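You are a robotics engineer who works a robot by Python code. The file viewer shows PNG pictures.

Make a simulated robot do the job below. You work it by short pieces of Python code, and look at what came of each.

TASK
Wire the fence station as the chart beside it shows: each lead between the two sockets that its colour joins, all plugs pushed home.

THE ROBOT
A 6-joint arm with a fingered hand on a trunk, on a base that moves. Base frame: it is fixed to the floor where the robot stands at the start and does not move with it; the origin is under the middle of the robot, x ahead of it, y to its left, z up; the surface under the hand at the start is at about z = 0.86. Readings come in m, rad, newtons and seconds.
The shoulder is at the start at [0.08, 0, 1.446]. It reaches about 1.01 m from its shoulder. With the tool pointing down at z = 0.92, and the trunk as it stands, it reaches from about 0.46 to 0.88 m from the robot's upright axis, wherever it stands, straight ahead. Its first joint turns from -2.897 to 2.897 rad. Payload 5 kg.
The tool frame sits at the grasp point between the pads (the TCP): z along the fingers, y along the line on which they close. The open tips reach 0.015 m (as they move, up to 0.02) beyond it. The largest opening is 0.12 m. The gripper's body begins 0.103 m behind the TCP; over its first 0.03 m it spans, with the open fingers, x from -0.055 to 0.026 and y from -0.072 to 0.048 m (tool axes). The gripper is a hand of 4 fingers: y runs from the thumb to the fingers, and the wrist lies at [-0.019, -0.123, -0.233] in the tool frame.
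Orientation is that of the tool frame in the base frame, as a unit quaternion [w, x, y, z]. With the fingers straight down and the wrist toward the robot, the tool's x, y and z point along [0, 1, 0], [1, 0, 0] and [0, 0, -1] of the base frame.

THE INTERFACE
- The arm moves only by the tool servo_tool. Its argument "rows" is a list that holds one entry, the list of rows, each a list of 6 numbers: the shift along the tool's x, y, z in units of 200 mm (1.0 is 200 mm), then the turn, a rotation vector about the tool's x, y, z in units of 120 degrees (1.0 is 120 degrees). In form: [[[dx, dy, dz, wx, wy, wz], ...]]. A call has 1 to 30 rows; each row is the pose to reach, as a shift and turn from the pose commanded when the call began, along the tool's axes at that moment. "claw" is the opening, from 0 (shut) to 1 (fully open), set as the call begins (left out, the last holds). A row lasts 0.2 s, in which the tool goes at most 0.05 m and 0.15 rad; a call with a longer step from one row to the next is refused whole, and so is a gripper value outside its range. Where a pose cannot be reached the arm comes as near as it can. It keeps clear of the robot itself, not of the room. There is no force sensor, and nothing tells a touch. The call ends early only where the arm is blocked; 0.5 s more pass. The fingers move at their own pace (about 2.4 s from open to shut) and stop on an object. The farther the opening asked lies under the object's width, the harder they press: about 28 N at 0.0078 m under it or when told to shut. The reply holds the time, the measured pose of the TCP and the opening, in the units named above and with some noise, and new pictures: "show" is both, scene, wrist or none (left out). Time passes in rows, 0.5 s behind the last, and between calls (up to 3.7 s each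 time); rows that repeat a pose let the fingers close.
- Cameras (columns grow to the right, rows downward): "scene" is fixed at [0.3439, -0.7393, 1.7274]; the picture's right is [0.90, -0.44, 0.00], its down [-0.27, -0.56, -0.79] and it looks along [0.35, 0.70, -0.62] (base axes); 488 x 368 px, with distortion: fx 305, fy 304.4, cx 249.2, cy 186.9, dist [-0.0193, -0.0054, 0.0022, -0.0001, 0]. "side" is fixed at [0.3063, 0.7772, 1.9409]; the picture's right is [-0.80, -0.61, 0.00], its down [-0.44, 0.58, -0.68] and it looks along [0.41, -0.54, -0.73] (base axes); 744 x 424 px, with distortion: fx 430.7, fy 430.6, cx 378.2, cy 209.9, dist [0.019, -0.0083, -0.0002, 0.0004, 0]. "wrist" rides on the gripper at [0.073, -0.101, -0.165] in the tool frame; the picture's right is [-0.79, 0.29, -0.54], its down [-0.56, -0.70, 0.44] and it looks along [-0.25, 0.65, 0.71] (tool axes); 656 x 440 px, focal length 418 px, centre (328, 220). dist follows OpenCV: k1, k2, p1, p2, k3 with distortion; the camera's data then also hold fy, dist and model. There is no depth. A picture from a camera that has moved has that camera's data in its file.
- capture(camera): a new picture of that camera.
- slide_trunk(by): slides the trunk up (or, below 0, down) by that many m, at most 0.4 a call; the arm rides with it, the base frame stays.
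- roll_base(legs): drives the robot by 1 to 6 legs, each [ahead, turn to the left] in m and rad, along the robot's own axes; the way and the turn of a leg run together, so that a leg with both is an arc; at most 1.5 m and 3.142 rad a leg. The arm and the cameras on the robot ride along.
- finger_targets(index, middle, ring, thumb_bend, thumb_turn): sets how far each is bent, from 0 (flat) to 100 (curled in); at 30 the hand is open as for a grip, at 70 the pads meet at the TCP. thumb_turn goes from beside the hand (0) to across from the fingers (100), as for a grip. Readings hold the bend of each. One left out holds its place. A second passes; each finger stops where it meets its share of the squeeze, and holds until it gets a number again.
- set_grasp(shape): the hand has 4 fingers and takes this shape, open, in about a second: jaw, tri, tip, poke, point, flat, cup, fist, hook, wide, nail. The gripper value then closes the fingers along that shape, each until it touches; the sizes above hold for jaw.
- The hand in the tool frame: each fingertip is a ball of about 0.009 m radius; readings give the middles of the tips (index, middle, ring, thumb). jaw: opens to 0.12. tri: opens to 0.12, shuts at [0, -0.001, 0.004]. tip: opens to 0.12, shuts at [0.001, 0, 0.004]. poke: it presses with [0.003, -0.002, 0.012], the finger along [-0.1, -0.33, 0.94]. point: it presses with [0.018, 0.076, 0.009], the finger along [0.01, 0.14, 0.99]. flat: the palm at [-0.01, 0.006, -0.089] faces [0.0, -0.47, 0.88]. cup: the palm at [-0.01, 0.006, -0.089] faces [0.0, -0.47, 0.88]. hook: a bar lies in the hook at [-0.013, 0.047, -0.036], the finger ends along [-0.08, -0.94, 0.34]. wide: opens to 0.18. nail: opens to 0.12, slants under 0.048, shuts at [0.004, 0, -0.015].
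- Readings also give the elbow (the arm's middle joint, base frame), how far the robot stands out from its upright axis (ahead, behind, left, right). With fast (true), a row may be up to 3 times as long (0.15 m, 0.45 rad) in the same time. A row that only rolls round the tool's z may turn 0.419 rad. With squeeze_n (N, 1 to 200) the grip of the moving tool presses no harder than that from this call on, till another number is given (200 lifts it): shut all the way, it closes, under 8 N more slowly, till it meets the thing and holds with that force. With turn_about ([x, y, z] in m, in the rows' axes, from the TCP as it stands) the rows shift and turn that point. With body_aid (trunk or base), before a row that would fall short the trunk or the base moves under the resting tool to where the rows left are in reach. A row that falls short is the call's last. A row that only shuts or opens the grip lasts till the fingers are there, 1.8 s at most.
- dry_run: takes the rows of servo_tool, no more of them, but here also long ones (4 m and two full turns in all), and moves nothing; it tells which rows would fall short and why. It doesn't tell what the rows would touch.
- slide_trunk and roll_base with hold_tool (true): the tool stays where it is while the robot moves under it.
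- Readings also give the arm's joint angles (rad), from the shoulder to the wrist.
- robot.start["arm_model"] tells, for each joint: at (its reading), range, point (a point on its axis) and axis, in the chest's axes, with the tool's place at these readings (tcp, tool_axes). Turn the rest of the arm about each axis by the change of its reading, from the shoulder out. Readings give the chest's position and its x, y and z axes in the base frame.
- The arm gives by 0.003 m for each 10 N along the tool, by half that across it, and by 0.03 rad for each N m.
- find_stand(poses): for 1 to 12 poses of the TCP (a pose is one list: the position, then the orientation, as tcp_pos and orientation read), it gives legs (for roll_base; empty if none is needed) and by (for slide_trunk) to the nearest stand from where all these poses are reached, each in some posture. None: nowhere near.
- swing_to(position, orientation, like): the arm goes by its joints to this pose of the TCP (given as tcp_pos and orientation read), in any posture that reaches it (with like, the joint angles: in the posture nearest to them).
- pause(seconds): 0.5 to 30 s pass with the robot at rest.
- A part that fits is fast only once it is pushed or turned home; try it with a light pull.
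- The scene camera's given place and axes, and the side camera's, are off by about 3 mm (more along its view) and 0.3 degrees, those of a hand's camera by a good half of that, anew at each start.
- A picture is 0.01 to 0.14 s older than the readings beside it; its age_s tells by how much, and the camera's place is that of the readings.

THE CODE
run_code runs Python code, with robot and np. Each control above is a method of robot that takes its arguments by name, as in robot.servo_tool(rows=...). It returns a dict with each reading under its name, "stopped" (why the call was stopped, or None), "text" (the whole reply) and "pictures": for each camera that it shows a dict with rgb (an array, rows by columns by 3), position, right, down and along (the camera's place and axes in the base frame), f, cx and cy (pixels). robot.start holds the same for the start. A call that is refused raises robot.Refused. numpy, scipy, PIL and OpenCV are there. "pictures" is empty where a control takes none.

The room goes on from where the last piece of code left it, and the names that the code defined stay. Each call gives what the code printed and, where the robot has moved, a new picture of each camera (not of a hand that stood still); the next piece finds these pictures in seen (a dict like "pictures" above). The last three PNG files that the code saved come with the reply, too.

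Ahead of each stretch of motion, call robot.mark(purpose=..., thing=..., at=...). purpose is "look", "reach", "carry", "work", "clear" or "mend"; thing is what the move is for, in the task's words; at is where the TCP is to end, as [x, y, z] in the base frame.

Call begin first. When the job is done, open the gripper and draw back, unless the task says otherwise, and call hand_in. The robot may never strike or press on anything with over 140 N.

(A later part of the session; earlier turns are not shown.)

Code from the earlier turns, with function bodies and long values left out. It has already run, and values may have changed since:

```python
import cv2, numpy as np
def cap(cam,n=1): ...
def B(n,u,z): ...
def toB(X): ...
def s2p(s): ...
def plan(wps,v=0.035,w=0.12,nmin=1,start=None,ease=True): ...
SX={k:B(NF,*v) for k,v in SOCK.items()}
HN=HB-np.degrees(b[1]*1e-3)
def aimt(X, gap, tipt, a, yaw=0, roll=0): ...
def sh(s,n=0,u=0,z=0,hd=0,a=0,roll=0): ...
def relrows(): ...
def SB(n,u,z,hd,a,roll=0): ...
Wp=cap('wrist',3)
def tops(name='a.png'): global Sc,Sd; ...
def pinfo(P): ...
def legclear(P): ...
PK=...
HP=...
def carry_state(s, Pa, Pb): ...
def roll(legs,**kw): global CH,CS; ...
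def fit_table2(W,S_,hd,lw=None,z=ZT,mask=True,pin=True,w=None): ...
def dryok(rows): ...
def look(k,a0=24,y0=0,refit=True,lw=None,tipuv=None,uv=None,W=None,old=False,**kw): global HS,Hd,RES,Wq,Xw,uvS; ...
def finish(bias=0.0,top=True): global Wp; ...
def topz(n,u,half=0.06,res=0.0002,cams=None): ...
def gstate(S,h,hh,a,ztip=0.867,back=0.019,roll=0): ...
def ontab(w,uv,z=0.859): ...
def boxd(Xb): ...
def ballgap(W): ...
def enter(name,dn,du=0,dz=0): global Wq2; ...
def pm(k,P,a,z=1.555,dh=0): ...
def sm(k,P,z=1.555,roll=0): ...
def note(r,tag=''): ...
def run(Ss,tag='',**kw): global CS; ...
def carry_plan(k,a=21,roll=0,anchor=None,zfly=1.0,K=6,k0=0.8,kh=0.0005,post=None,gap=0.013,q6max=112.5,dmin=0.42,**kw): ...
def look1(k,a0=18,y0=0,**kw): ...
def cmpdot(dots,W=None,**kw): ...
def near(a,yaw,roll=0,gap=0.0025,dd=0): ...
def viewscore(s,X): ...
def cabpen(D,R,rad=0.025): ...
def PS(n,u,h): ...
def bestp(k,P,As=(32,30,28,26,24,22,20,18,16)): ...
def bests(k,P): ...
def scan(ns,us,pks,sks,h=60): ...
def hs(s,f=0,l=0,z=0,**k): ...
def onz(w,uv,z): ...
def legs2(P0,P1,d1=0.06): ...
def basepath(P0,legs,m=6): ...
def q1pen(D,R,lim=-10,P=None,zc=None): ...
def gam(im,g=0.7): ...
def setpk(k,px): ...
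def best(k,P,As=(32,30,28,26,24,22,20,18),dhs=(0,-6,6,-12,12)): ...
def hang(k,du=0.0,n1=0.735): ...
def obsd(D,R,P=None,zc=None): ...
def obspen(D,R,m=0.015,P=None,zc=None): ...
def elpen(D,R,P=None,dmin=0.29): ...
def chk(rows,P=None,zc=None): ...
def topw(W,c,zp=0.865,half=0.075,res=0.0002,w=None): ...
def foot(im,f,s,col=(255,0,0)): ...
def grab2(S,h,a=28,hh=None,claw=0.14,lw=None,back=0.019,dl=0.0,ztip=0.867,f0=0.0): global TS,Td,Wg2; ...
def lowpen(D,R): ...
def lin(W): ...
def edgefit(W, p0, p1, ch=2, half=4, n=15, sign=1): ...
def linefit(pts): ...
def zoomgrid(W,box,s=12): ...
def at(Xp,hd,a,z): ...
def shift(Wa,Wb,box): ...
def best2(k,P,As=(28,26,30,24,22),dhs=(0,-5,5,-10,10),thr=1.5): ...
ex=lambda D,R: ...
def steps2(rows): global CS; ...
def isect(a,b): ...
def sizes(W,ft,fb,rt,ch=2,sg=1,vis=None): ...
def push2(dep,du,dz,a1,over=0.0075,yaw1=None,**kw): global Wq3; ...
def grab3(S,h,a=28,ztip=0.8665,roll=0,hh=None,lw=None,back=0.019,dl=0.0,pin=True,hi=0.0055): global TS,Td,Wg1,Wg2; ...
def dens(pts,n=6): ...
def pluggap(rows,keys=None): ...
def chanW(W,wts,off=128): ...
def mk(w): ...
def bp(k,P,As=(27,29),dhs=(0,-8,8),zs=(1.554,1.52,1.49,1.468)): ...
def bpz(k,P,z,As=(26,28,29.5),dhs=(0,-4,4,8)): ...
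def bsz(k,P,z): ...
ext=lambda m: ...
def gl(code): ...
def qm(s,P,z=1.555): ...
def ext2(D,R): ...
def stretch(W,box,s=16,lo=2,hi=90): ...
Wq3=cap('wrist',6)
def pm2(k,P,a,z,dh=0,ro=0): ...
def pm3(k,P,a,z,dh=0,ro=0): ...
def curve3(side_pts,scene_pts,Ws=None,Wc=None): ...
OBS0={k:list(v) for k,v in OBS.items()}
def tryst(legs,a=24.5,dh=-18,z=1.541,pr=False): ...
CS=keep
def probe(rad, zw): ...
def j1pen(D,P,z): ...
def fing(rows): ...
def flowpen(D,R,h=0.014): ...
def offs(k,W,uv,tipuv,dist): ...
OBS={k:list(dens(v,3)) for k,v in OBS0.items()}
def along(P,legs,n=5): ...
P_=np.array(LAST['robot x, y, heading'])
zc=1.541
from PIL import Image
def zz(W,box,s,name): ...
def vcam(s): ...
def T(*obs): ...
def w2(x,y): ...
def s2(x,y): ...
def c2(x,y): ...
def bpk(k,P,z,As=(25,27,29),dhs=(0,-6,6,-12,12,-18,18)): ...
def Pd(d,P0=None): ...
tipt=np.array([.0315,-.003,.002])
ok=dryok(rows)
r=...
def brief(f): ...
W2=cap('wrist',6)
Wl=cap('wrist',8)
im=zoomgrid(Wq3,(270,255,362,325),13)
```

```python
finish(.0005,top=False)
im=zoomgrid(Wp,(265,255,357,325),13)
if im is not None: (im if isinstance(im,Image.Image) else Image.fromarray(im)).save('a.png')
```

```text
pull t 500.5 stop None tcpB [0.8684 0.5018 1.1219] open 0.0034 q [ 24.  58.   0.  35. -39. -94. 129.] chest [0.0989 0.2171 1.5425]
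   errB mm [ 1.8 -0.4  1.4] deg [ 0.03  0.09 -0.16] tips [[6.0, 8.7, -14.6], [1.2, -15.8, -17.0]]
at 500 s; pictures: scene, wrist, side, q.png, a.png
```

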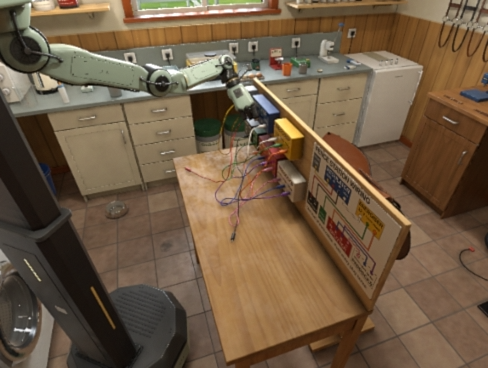

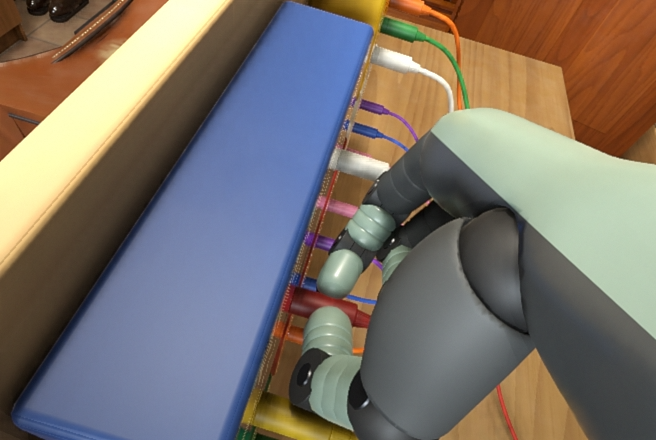

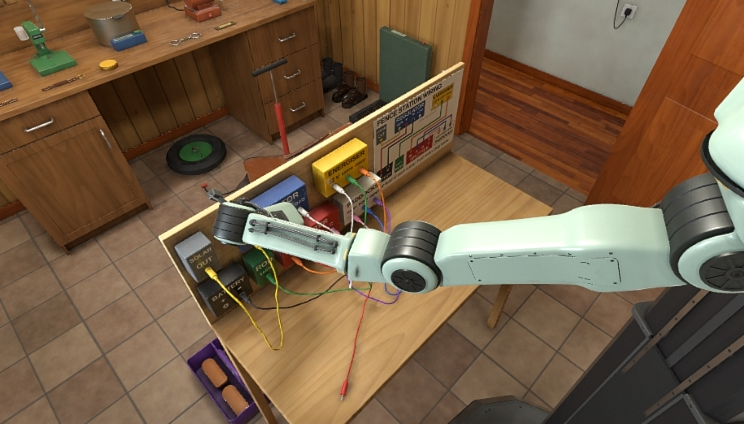

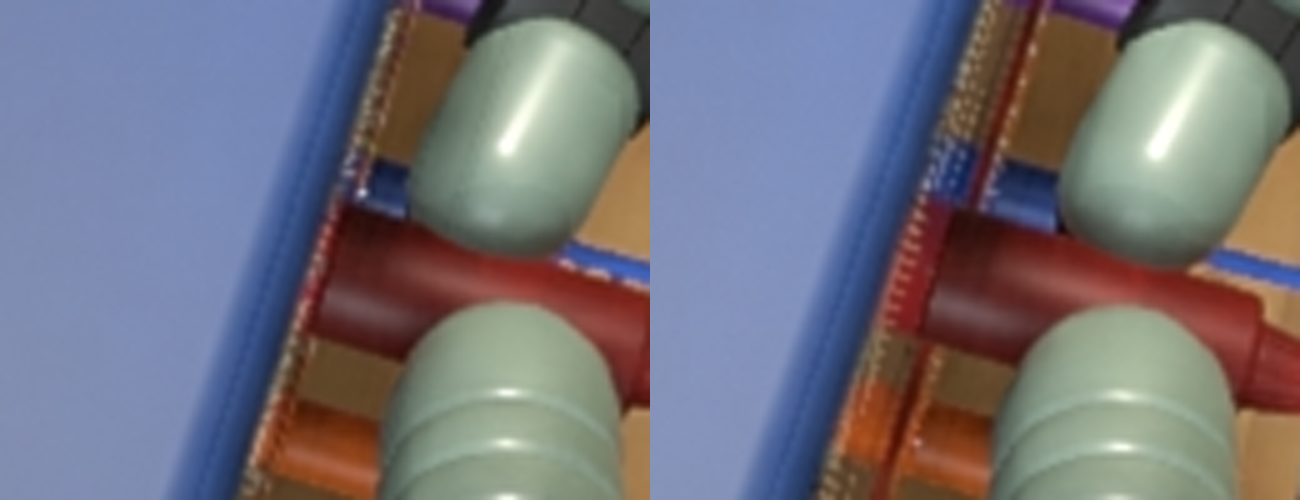

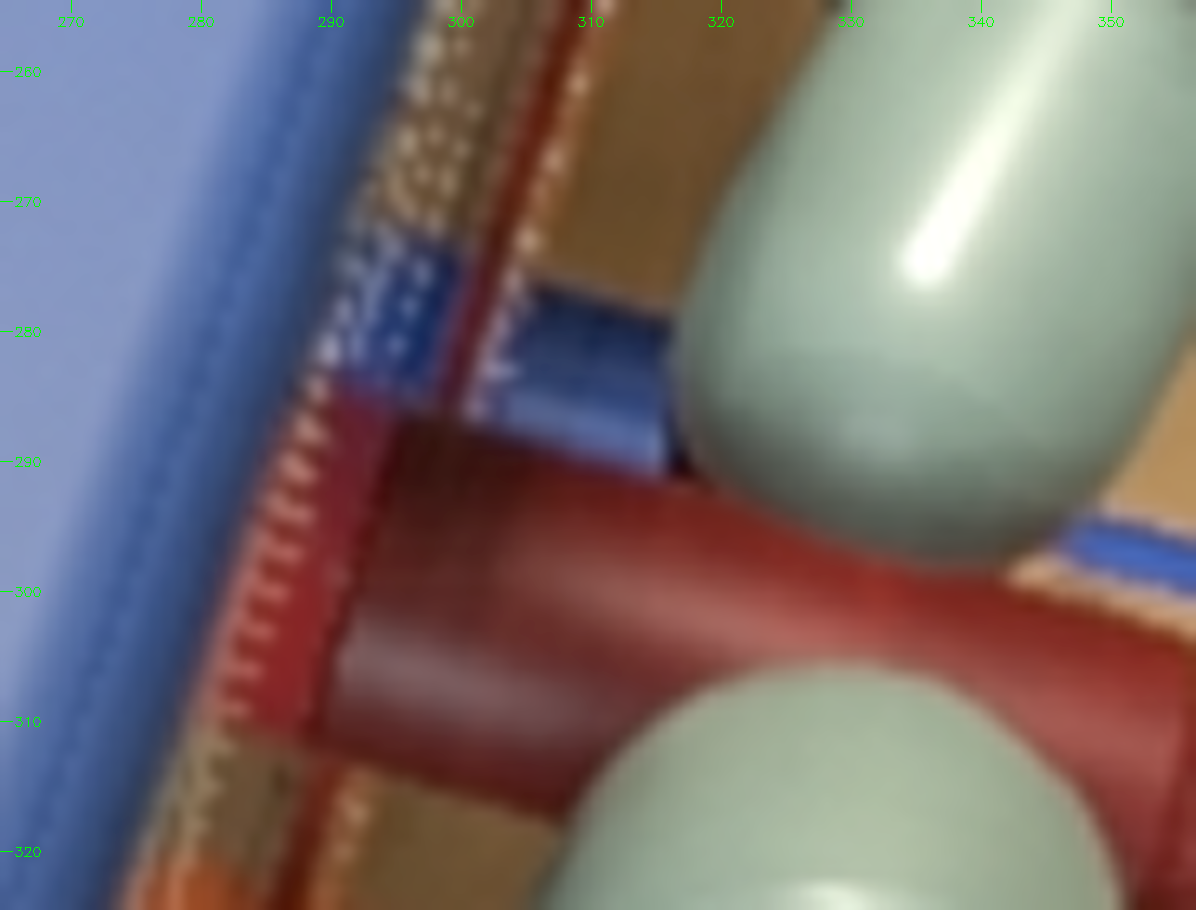

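```python
tops('a.png')
Ws=cap('side',8);Wc=cap('scene',8)
zz(Ws,(320,360,380,410),14,'b.png'); zz(Wc,(175,155,235,200),14,'c.png')
```

```text
at 500 s; pictures: a.png, b.png, c.png
```

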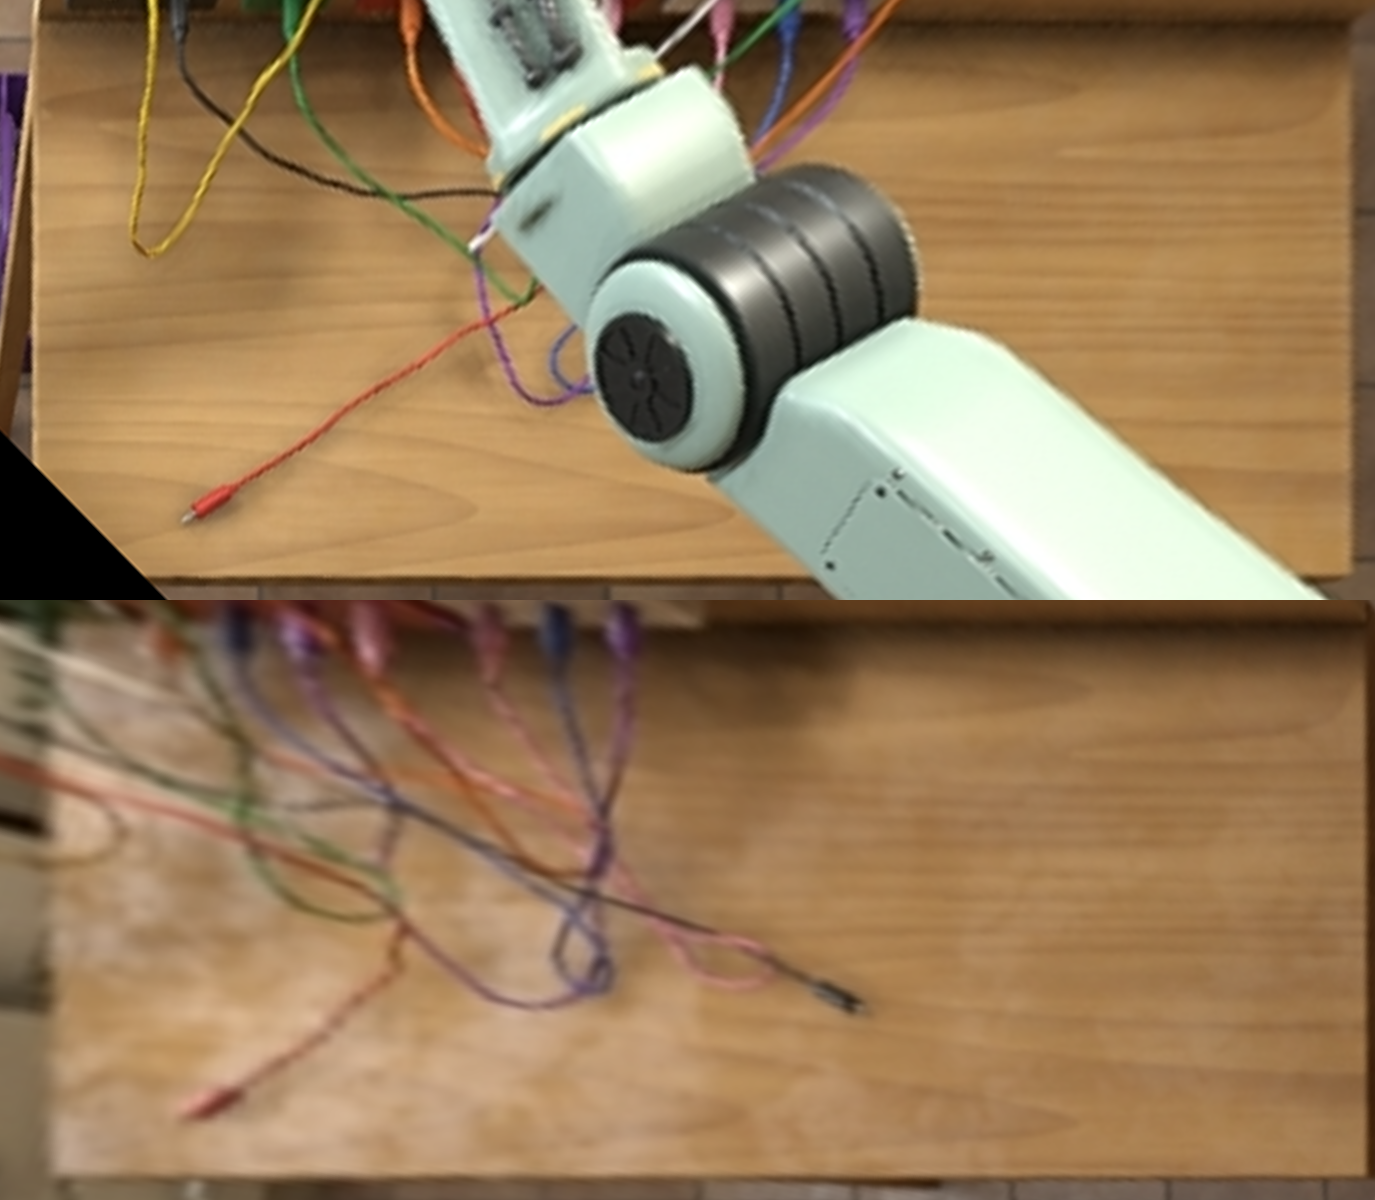

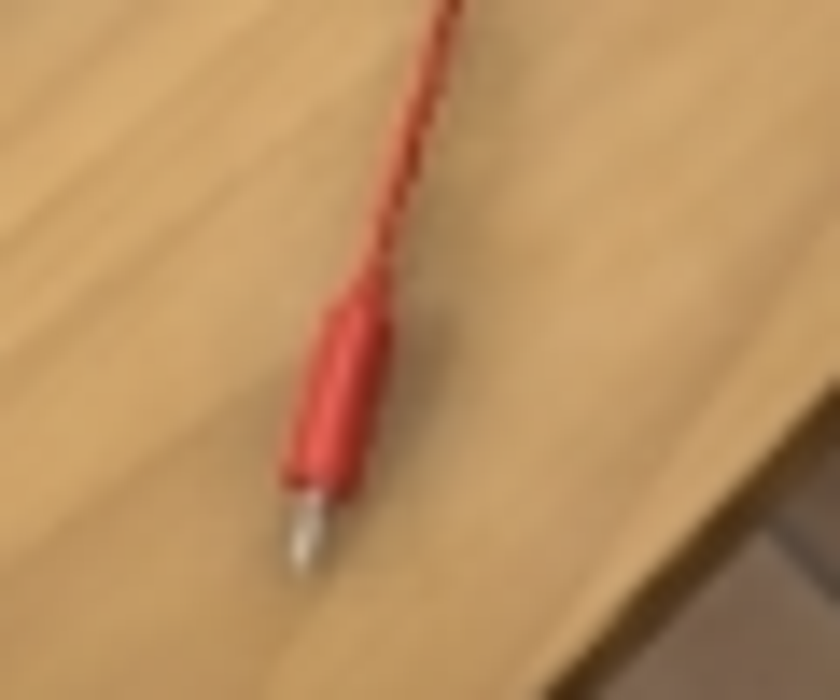

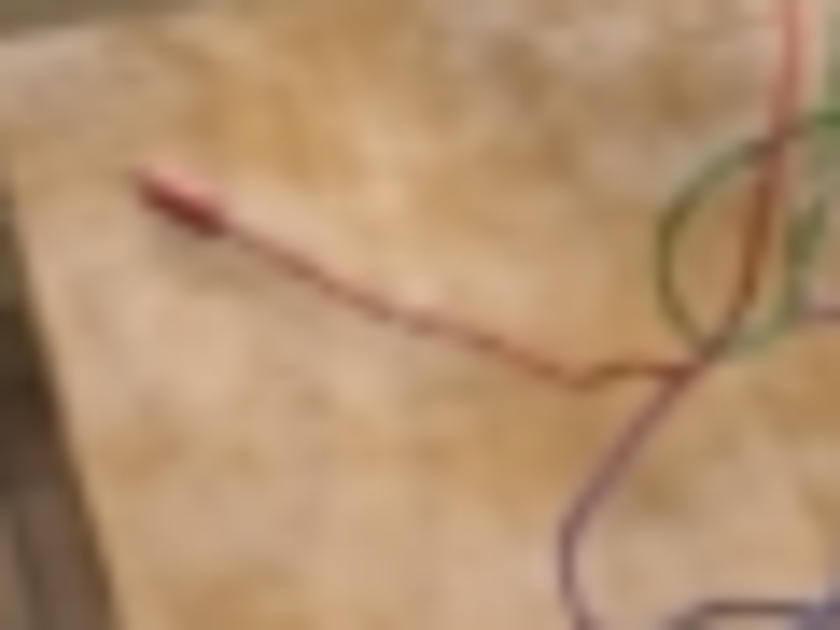

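```python
setpk('rd2',(194,514,232,491))
print(np.round([toB(np.array(x)) for x in OBS0['ye2']],3).tolist())
print(np.round([toB(np.array(x)) for x in OBS0['ye']],3).tolist())
print(HP.shape, np.round(HP.min(0),3),np.round(HP.max(0),3))
Y2=dens(OBS0['ye2'],10); Ysol=np.array([B(n,.6727,1.1291) for n in np.linspace(.843,.887,9)])
def hgap(s,O):
    p,R=s2p(s); Q=p+HP@R.T
    d=np.linalg.norm(Q[:,None]-O[None],axis=2); return d.min()
for ro in (4,-10,-20,-30,-40):
  for a in (20,25):
    s1=aimt(SX['B+'],.012,tipt,a,0,ro); s2_=aimt(SX['B+'],-.019,tipt,a+3,0,ro)
    o=[]
    for d in (.19,.235):
      for z in (1.541,1.49):
        o.append((int(qm(s1,Pd(d),z)[0]),int(qm(s2_,Pd(d),z)[0])))
    print(ro,a,o,'cord',round(hgap(s1,Y2)*1e3),round(hgap(s2_,Y2)*1e3),'plug',round(hgap(s2_,Ysol)*1e3))
print(bpk('rd2',P_,zc,dhs=(0,-6)))
```

```text
rd2 [0.54  0.592 0.866] 121
[[0.87, 0.673, 1.129], [0.845, 0.673, 1.129], [0.815, 0.672, 1.117], [0.79, 0.668, 1.09], [0.765, 0.66, 1.04], [0.745, 0.65, 0.97], [0.73, 0.63, 0.91]]
[[0.87, 0.553, 1.129], [0.845, 0.555, 1.129], [0.816, 0.558, 1.117], [0.79, 0.565, 1.085], [0.775, 0.58, 1.03], [0.76, 0.6, 0.96]]
(12, 3) [-0.06  -0.075 -0.155] [ 0.029  0.06  -0.004]
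4 20 [(19, 25), (12, 18), (16, 21), (9, 14)] cord 48 61 plug 63
4 25 [(22, 27), (15, 20), (19, 24), (12, 17)] cord 46 60 plug 66
-10 20 [(14, -99), (11, 17), (14, 19), (8, 13)] cord 36 38 plug 38
-10 25 [(19, 0), (14, 19), (16, 22), (11, 16)] cord 37 38 plug 42
-20 20 [(-99, -99), (9, -99), (14, 1), (7, 12)] cord 12 10 plug 11
-20 25 [(-99, -99), (14, -99), (15, 9), (9, 15)] cord 14 12 plug 20
-30 20 [(-99, -99), (-99, -99), (-99, -99), (7, -99)] cord 21 17 plug 18
-30 25 [(-99, -99), (-99, -99), (-99, -99), (9, 9)] cord 20 15 plug 21
-40 20 [(-99, -99), (-99, -99), (-99, -99), (-99, -99)] cord 12 33 plug 45
-40 25 [(-99, -99), (-99, -99), (-99, -99), (-99, -99)] cord 17 36 plug 45
(65.3, 25, -6, [30, 0, 0, 83, 29, -48, -7])
at 500 s; pictures: none, as the robot has not moved
```

```python
rel=relrows()
robot.mark(purpose='clear',thing='red lead, first plug',at=[float(x) for x in rel[-1][:3]])
r=run(rel,'release',claw=.15,squeeze_n=200)
W=cap('wrist',3); zz(W,(200,200,460,440),4,'a.png')
```

```text
release t 501.6 stop None tcpB [0.8494 0.5021 1.1295] open 0.0202 q [  23.   53.    0.   47.  -40. -100.  125.] chest [0.0965 0.2171 1.5415]
   errB mm [ 0.8 -0.1 -0. ] deg [ 0.03  0.09 -0.16] tips [[5.4, 17.7, -15.5], [2.1, -21.9, -15.5]]
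at 502 s; pictures: scene, wrist, side, a.png
```

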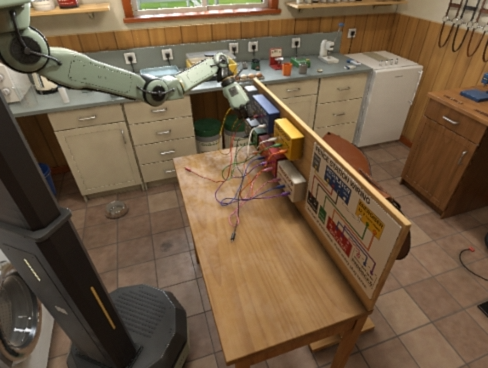

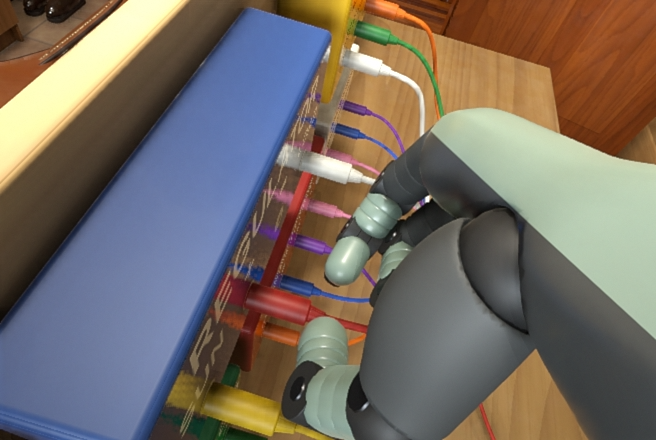

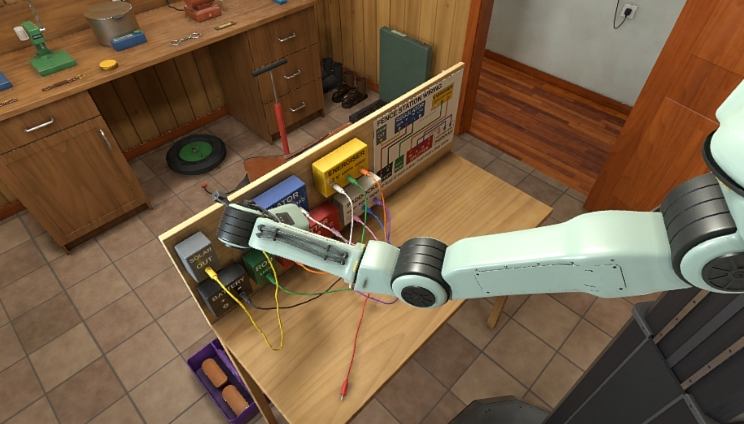

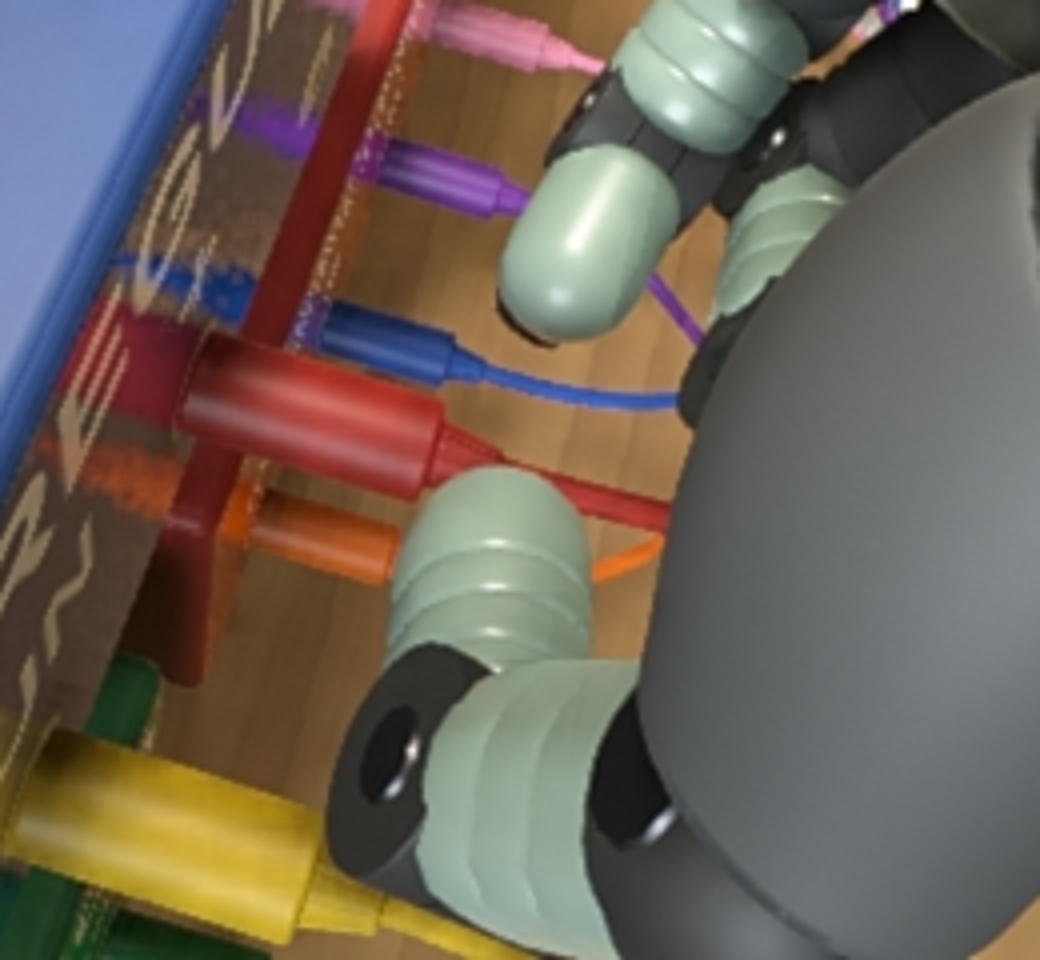

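```python
s0=np.array(CS)
hh=PK['rd2'][1]-3
g=gstate(*PK['rd2'],hh,27); sH=hs(g,z=.018)
OBS['rd']=dens([B(*x) for x in [(.87,.505,1.129),(.845,.505,1.129),(.81,.50,1.115),(.775,.48,1.06),(.74,.44,.98),(.70,.39,.915)]])
wps=[SB(.79,.505,1.145,6,24,4),SB(.69,.52,1.11,35,25,2),SB(.595,.55,1.0,78,26,1),hs(g,f=-.008,z=.05,hd=-10),sH]
rows=plan(wps,v=.042,w=.135)
print(len(rows),steps2(rows)); chk(rows,P_,zc); ok=dryok(rows)
if ok:
    robot.mark(purpose='reach',thing='red lead, second plug',at=[float(x) for x in g[:3]])
    r=run(rows,'fly',claw=.16)
    cap('wrist');Wg=cap('wrist',3);S1,hd1,im=fit_table2(Wg,*PK['rd2'])
    (im if isinstance(im,Image.Image) else Image.fromarray(im)).save('a.png')
```

```text
18 [0.0338 0.1283]
rows 18 joint margin 12.6(row 1) hand 43 cam 128 wrist 216 | over table hand 46 cam 191 q [  20.   -4.    0.   57.  -40. -102.  -11.] [ 32.  48.   0. 112.  33. -53. 119.]
Traceback (most recent call last):
  File "code392", line 7, in <module>
    print(len(rows),steps2(rows)); chk(rows,P_,zc); ok=dryok(rows)
                                   ~~~^^^^^^^^^^^^
  File "code198", line 19, in chk
    out=clear(rows,P,zc);Rr=np.array([RA(*s[3:]) for s in rows]);print('cord gap mm',(obsd(np.array(rows),Rr,P,zc)*1e3).round().astype(int).tolist());print('margins',out[:,0].round().astype(int).tolist(),'steps',np.round(steps(rows),3));return out
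                                                                                      ~~~~^^^^^^^^^^^^^^^^^^^^^^^^
  File "code198", line 8, in obsd
    O=np.array(sum(OBS.values(),[]));wr=D[:,:3]+R@WT
               ~~~^^^^^^^^^^^^^^^^^
ValueError: operands could not be broadcast together with shapes (183,3) (30,3)
at 502 s; pictures: none, as the robot has not moved
```

```python
OBS['rd']=[list(x) for x in OBS['rd']]
chk(rows,P_,zc); ok=dryok(rows)
if ok:
    robot.mark(purpose='reach',thing='red lead, second plug',at=[float(x) for x in g[:3]])
    r=run(rows,'fly',claw=.16)
    cap('wrist');Wg=cap('wrist',3);S1,hd1,im=fit_table2(Wg,*PK['rd2'])
    (im if isinstance(im,Image.Image) else Image.fromarray(im)).save('a.png')
```

```text
rows 18 joint margin 12.6(row 1) hand 43 cam 128 wrist 216 | over table hand 46 cam 191 q [  20.   -4.    0.   57.  -40. -102.  -11.] [ 32.  48.   0. 112.  33. -53. 119.]
cord gap mm [17, 24, 30, 42, 56, 69, 80, 89, 90, 94, 101, 109, 111, 116, 124, 125, 122, 121]
margins [14, 13, 13, 14, 16, 20, 24, 28, 33, 38, 43, 48, 53, 57, 61, 62, 62, 62] steps [0.034 0.128]
fly t 505.7 stop None tcpB [0.5494 0.5798 0.8704] open 0.0198 q [ 32.   0.   0.  85.  33. -53. -11.] chest [0.0968 0.2172 1.5414]
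   errB mm [-0.7 -0.5  0.4] deg [-0.12 -0.1   0.03] tips [[4.0, 19.2, -14.3], [2.0, -20.0, -15.8]]
[(659, [1.4, 0.8, 113.3]), (654, [1.4, 0.8, 113.3])]
plug [0.5415 0.5934 0.8655] hd rel 120.8
at 506 s; pictures: scene, wrist, side, a.png
```

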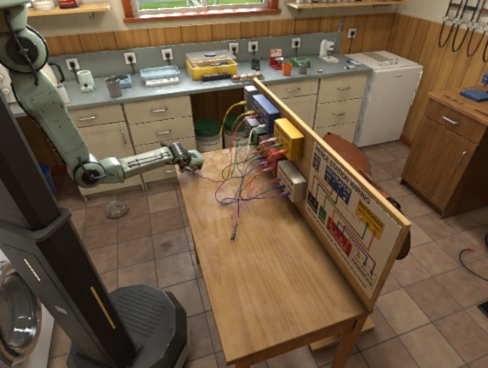

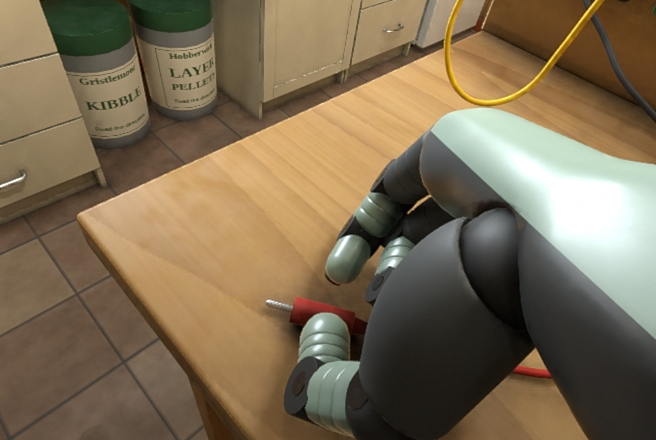

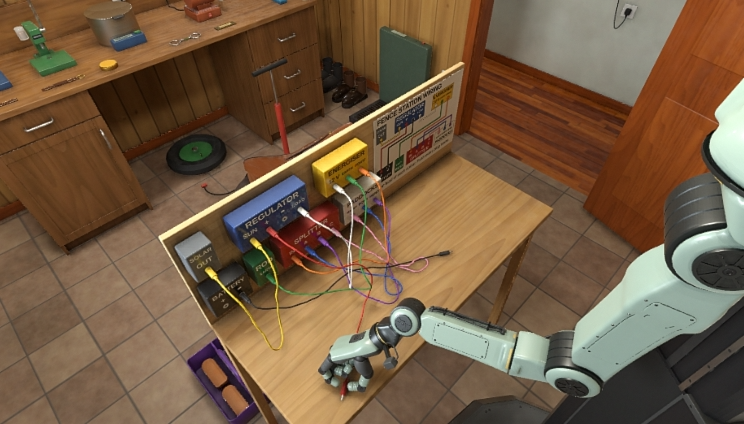

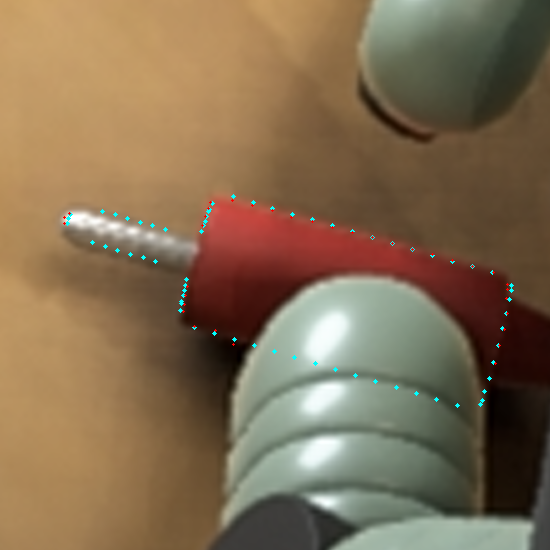

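```python
out=grab3(S1,hd1,a=27,hh=hd1-3)
Ws=cap('side',6); zz(Ws,(180,170,460,410),4,'a.png')
```

```text
rows 4 joint margin 62.7(row 0) hand 222 cam 417 wrist 384 | over table hand 28 cam 172 q [ 31.   1.   0.  81.  34. -52. -13.] [ 32.   1.   0.  84.  34. -50. -11.]
down t 506.8 stop None tcpB [0.5524 0.58   0.8547] open 0.0203 q [ 32.   1.   0.  81.  34. -50. -12.] chest [0.0956 0.216  1.5404]
   errB mm [ 0.8 -0.9  3.2] deg [-0.08 -0.03 -0.03] tips [[4.9, 19.2, -15.3], [3.3, -19.8, -17.6]]
close5 t 507.5 stop None tcpB [0.555  0.5793 0.854 ] open 0.0117 q [ 32.   1.   0.  81.  34. -50. -12.] chest [0.0975 0.2155 1.541 ]
   errB mm [ 3.4 -1.6  2.5] deg [ 0.16 -0.25 -0.26] tips [[5.0, 13.3, -14.2], [4.0, -16.0, -16.4]]
[74.0, 93.0, 95.0, 48.0, 100.0]
[(703, [3.1, 1.1, 116.3]), (694, [3.1, 1.1, 116.4])]
plug [0.5444 0.5949 0.8655] hd rel 123.9
S [20.7737 -2.3406 -2.7931] M [  4.8132  -0.3811 -10.8814] [26.8746 -6.2498] tcp z 0.8536203527723 PP z 0.8686159593822173
at 508 s; pictures: scene, wrist, side, g.png, a.png
```

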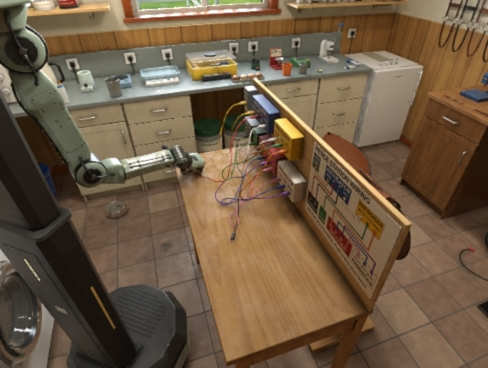

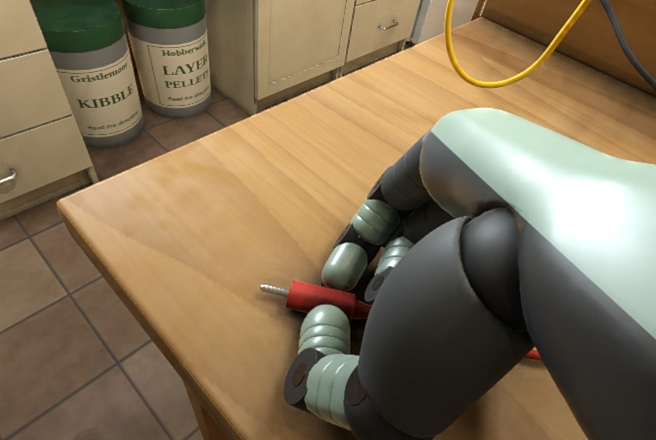

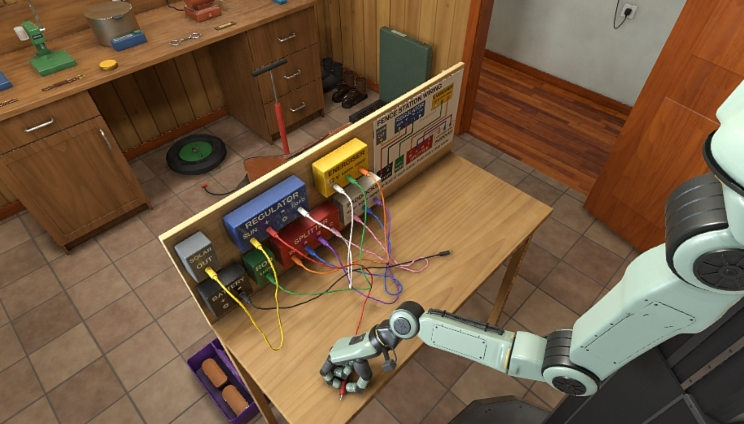

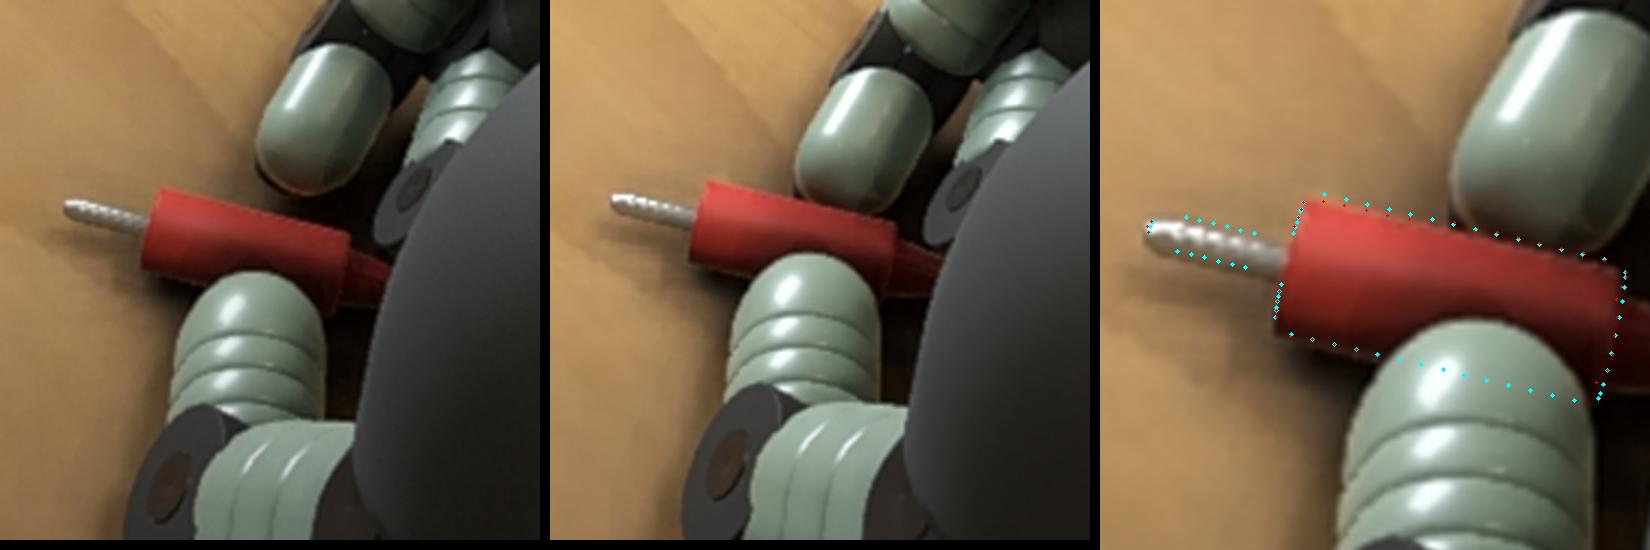

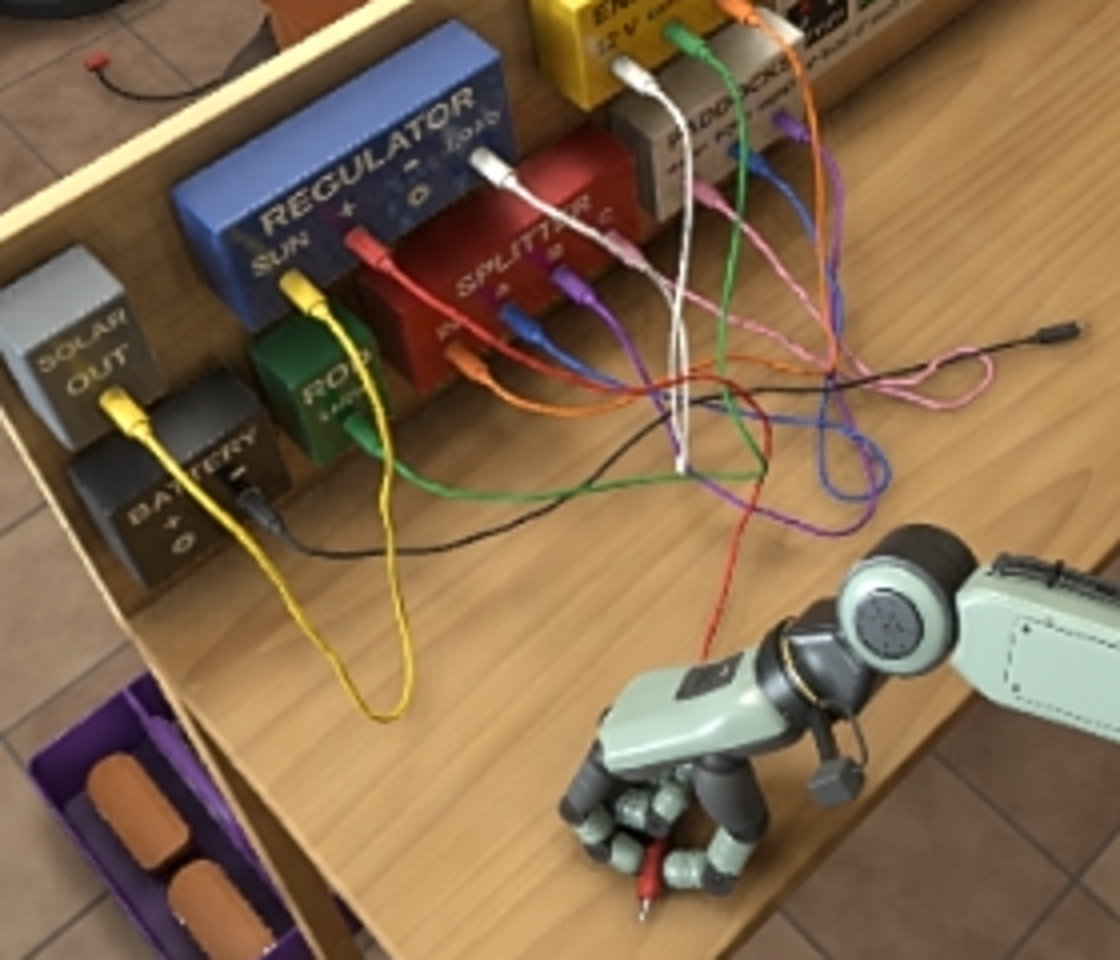

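```python
d=.235
P1=Pd(d); print(pinfo(P1),legclear(P1))
s0=np.array(CS)
pre=[sh(s0,z=.003),sh(s0,z=.007),sh(s0,z=.016)]
sL=SB(.55,.59,.975,78,25,0)
rowsL=pre+list(plan([sL],v=.03,w=.13,start=pre[-1]))
print(len(rowsL),steps2(rowsL)); chk(rowsL,P_,zc)
sA=carry_state(sL,P_,P1); print(np.round(toB(sA[:3]),3),sA[3]-HN)
for ro in (0,6,12):
    sE=aimt(SX['B+'],.012,tipt,22,0,ro)
    w=[SB(.755,.765,.975,38,24,ro),SB(.815,.745,.968,8,23,ro),sh(sE,n=-.006,u=.035,z=.003),sE]
    rowsE=plan(w,v=.03,w=.13,start=sA)
    print(ro,len(rowsE),steps2(rowsE)); chk(rowsE,P1,zc)
```

```text
base n0.241 u0.403 sh n0.290 u0.466 hdrel 52 0.382249883150332
9 [0.0232 0.1214]
rows 9 joint margin 53.4(row 8) hand 222 cam 417 wrist 384 | over table hand 31 cam 175 q [ 15.  -6.   0.  82. -10. -62. -12.] [ 31.   1.   0. 110.  34. -50.  51.]
cord gap mm [120, 120, 120, 122, 129, 140, 151, 159, 161]
margins [64, 64, 63, 63, 63, 61, 59, 55, 53] steps [0.023 0.121]
[0.694 0.776 0.975] 85.55238522884683
0 14 [0.2736 0.635 ]
rows 14 joint margin 16.4(row 11) hand 32 cam 63 wrist 164 | over table hand 142 cam 280 q [  7.  -5.   0.  64. -43. -99.  57.] [ 16.  28.   0. 109. -14. -63. 131.]
cord gap mm [41, 34, 29, 24, 20, 17, 14, 12, 10, 8, 6, 9, 23, 13]
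margins [52, 49, 46, 42, 38, 34, 30, 26, 23, 20, 18, 16, 16, 17] steps [0.274 0.635]
6 14 [0.2736 0.6342]
rows 14 joint margin 17.5(row 11) hand 32 cam 49 wrist 154 | over table hand 136 cam 289 q [  9.  -4.   0.  70. -37. -98.  56.] [ 18.  25.   0. 109. -13. -63. 130.]
cord gap mm [41, 33, 27, 21, 17, 13, 11, 9, 8, 6, 4, 13, 21, 12]
margins [52, 48, 44, 41, 37, 33, 30, 26, 24, 21, 19, 17, 18, 18] steps [0.274 0.634]
12 15 [0.2733 0.6277]
rows 15 joint margin 18.8(row 12) hand 32 cam 36 wrist 148 | over table hand 129 cam 297 q [ 12.  -4.   0.  75. -32. -96.  56.] [ 20.  23.   0. 109. -12. -64. 129.]
cord gap mm [41, 34, 27, 22, 17, 14, 11, 8, 4, 2, 3, 7, 21, 13, 5]
margins [51, 48, 44, 40, 37, 34, 31, 28, 26, 24, 22, 20, 19, 19, 19] steps [0.273 0.628]
at 508 s; pictures: none, as the robot has not moved
```

```python
ok=dryok(rowsL)
if ok:
    robot.mark(purpose='carry',thing='red lead, second plug',at=[float(x) for x in aimt(SX['B+'],.012,tipt,22,0,0)[:3]])
    r=run(rowsL,'lift',claw=0,squeeze_n=25)
    print(r['opening'])
    if r['opening']>.0015:
        rr=roll([[d,0]])
        print(P_,pinfo(P_),np.round(toB(CS[:3]),4),CS[3:])
        Ws=cap('side',4); zz(Ws,(160,170,460,424),4,'a.png')
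```

```text
lift t 509.8 stop None tcpB [0.5509 0.5905 0.9741] open 0.0037 q [ 16.  -5.   0. 109.  -9. -61.  51.] chest [0.0978 0.2174 1.5412]
   errB mm [ 0.9  0.5 -0.9] deg [ 0.31 -0.16 -0.01] tips [[6.4, 9.8, -13.5], [2.8, -14.4, -17.5]]
0.0037
base t 511.5 stop None tcpB [0.6973 0.7771 0.9727] open 0.0053 q [ 16.  -5.   0. 109.  -9. -61.  51.] chest [0.2429 0.4064 1.5413]
None 
base n0.243 u0.406 sh n0.292 u0.469 hdrel 52 wanted base n0.242 u0.403 sh n0.291 u0.466 hdrel 52 leg 0.379
sync-exp [ 1.3 -0.6 -2.3] [0.1  0.13 0.02]
[0.1243 0.2033 0.7824] base n0.097 u0.218 sh n0.146 u0.281 hdrel 52 [0.6973 0.7771 0.9727] [77.9484 25.1257  0.0249]
at 512 s; pictures: scene, wrist, side, a.png
```

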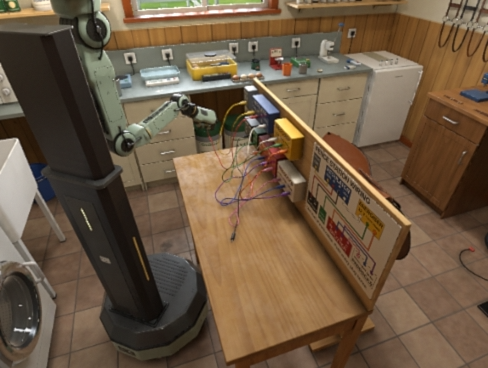

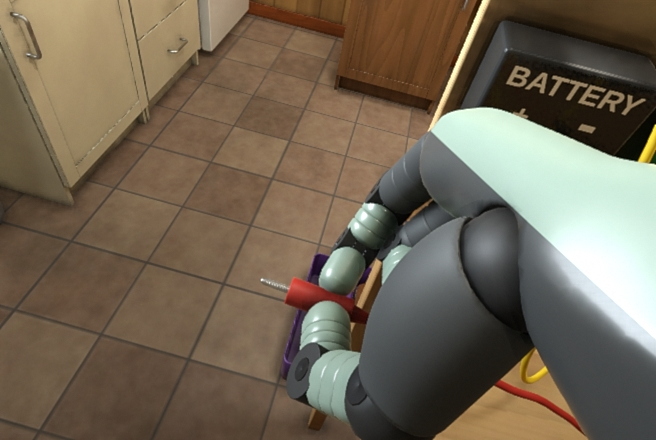

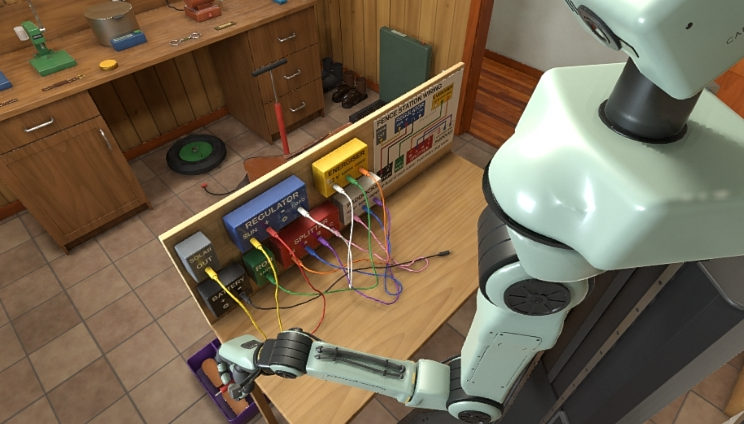

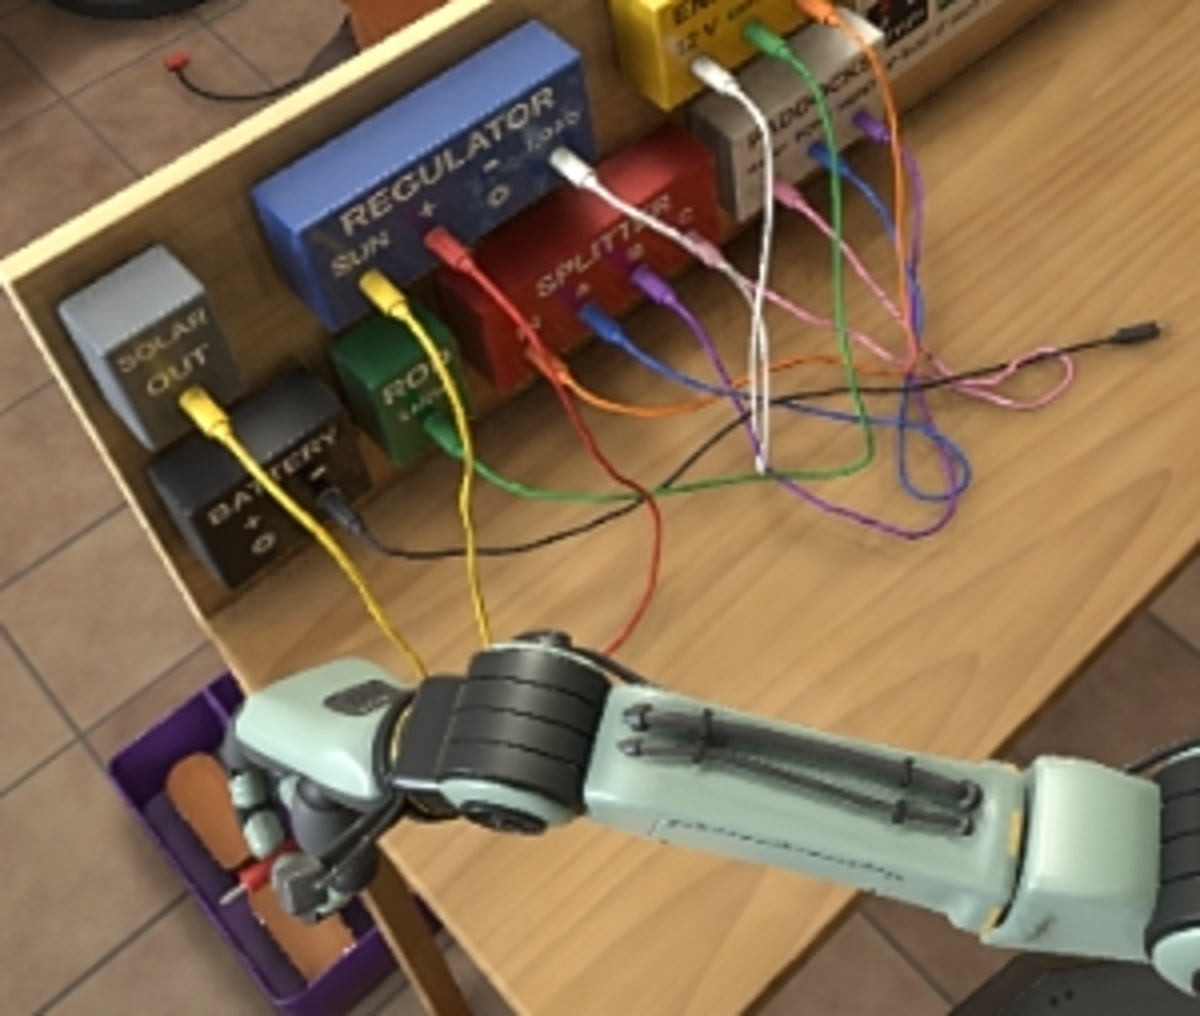

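```python
print([k for k in rr.keys()] if isinstance(rr,dict) else rr)
t=rr['text'] if isinstance(rr,dict) else None
import re
P_=np.array(eval(re.search(r'robot x, y, heading: (\[.*?\])',t).group(1))); print(P_,pinfo(P_))
ro=0
sE=aimt(SX['B+'],.013,tipt,22,0,ro)
w=[SB(.755,.785,.975,36+HN,24,ro),SB(.815,.76,.968,7+HN,23,ro),sh(sE,n=-.006,u=.035,z=.003),sE]
rowsE=plan(w,v=.028,w=.13)
print(len(rowsE),steps2(rowsE)); chk(rowsE,P_,zc); print(pluggap(rowsE)); print(dryok(rowsE))
W=cap('wrist',4); zz(W,(240,240,400,360),6,'a.png')
```

```text
['stopped', 'text', 'time', 'tcp_pos', 'orientation', 'opening', 'shape', 'bend', 'fingertips', 'joint angles', 'elbow', 'trunk travel left (down, up)', 'robot x, y, heading', 'stands out', 'chest position', 'chest axes', 'pictures']
[0.2915 0.3683 0.782 ] base n0.242 u0.403 sh n0.291 u0.466 hdrel 52
16 [0.0259 0.1205]
rows 16 joint margin 15.7(row 12) hand 33 cam 64 wrist 164 | over table hand 142 cam 280 q [  4.  -4.   0.  63. -43. -99.  57.] [ 16.  29.   0. 108. -14. -62. 132.]
cord gap mm [43, 40, 38, 37, 37, 37, 37, 38, 37, 35, 30, 20, 7, 9, 22, 13]
margins [53, 50, 46, 42, 38, 34, 30, 26, 22, 20, 18, 16, 16, 16, 16, 17] steps [0.026 0.12 ]
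[120, 119, 118, 118, 117, 117, 117, 117, 117, 116, 113, 106, 95, 76, 57, 48]
True
at 512 s; pictures: scene, wrist, side, a.png
```

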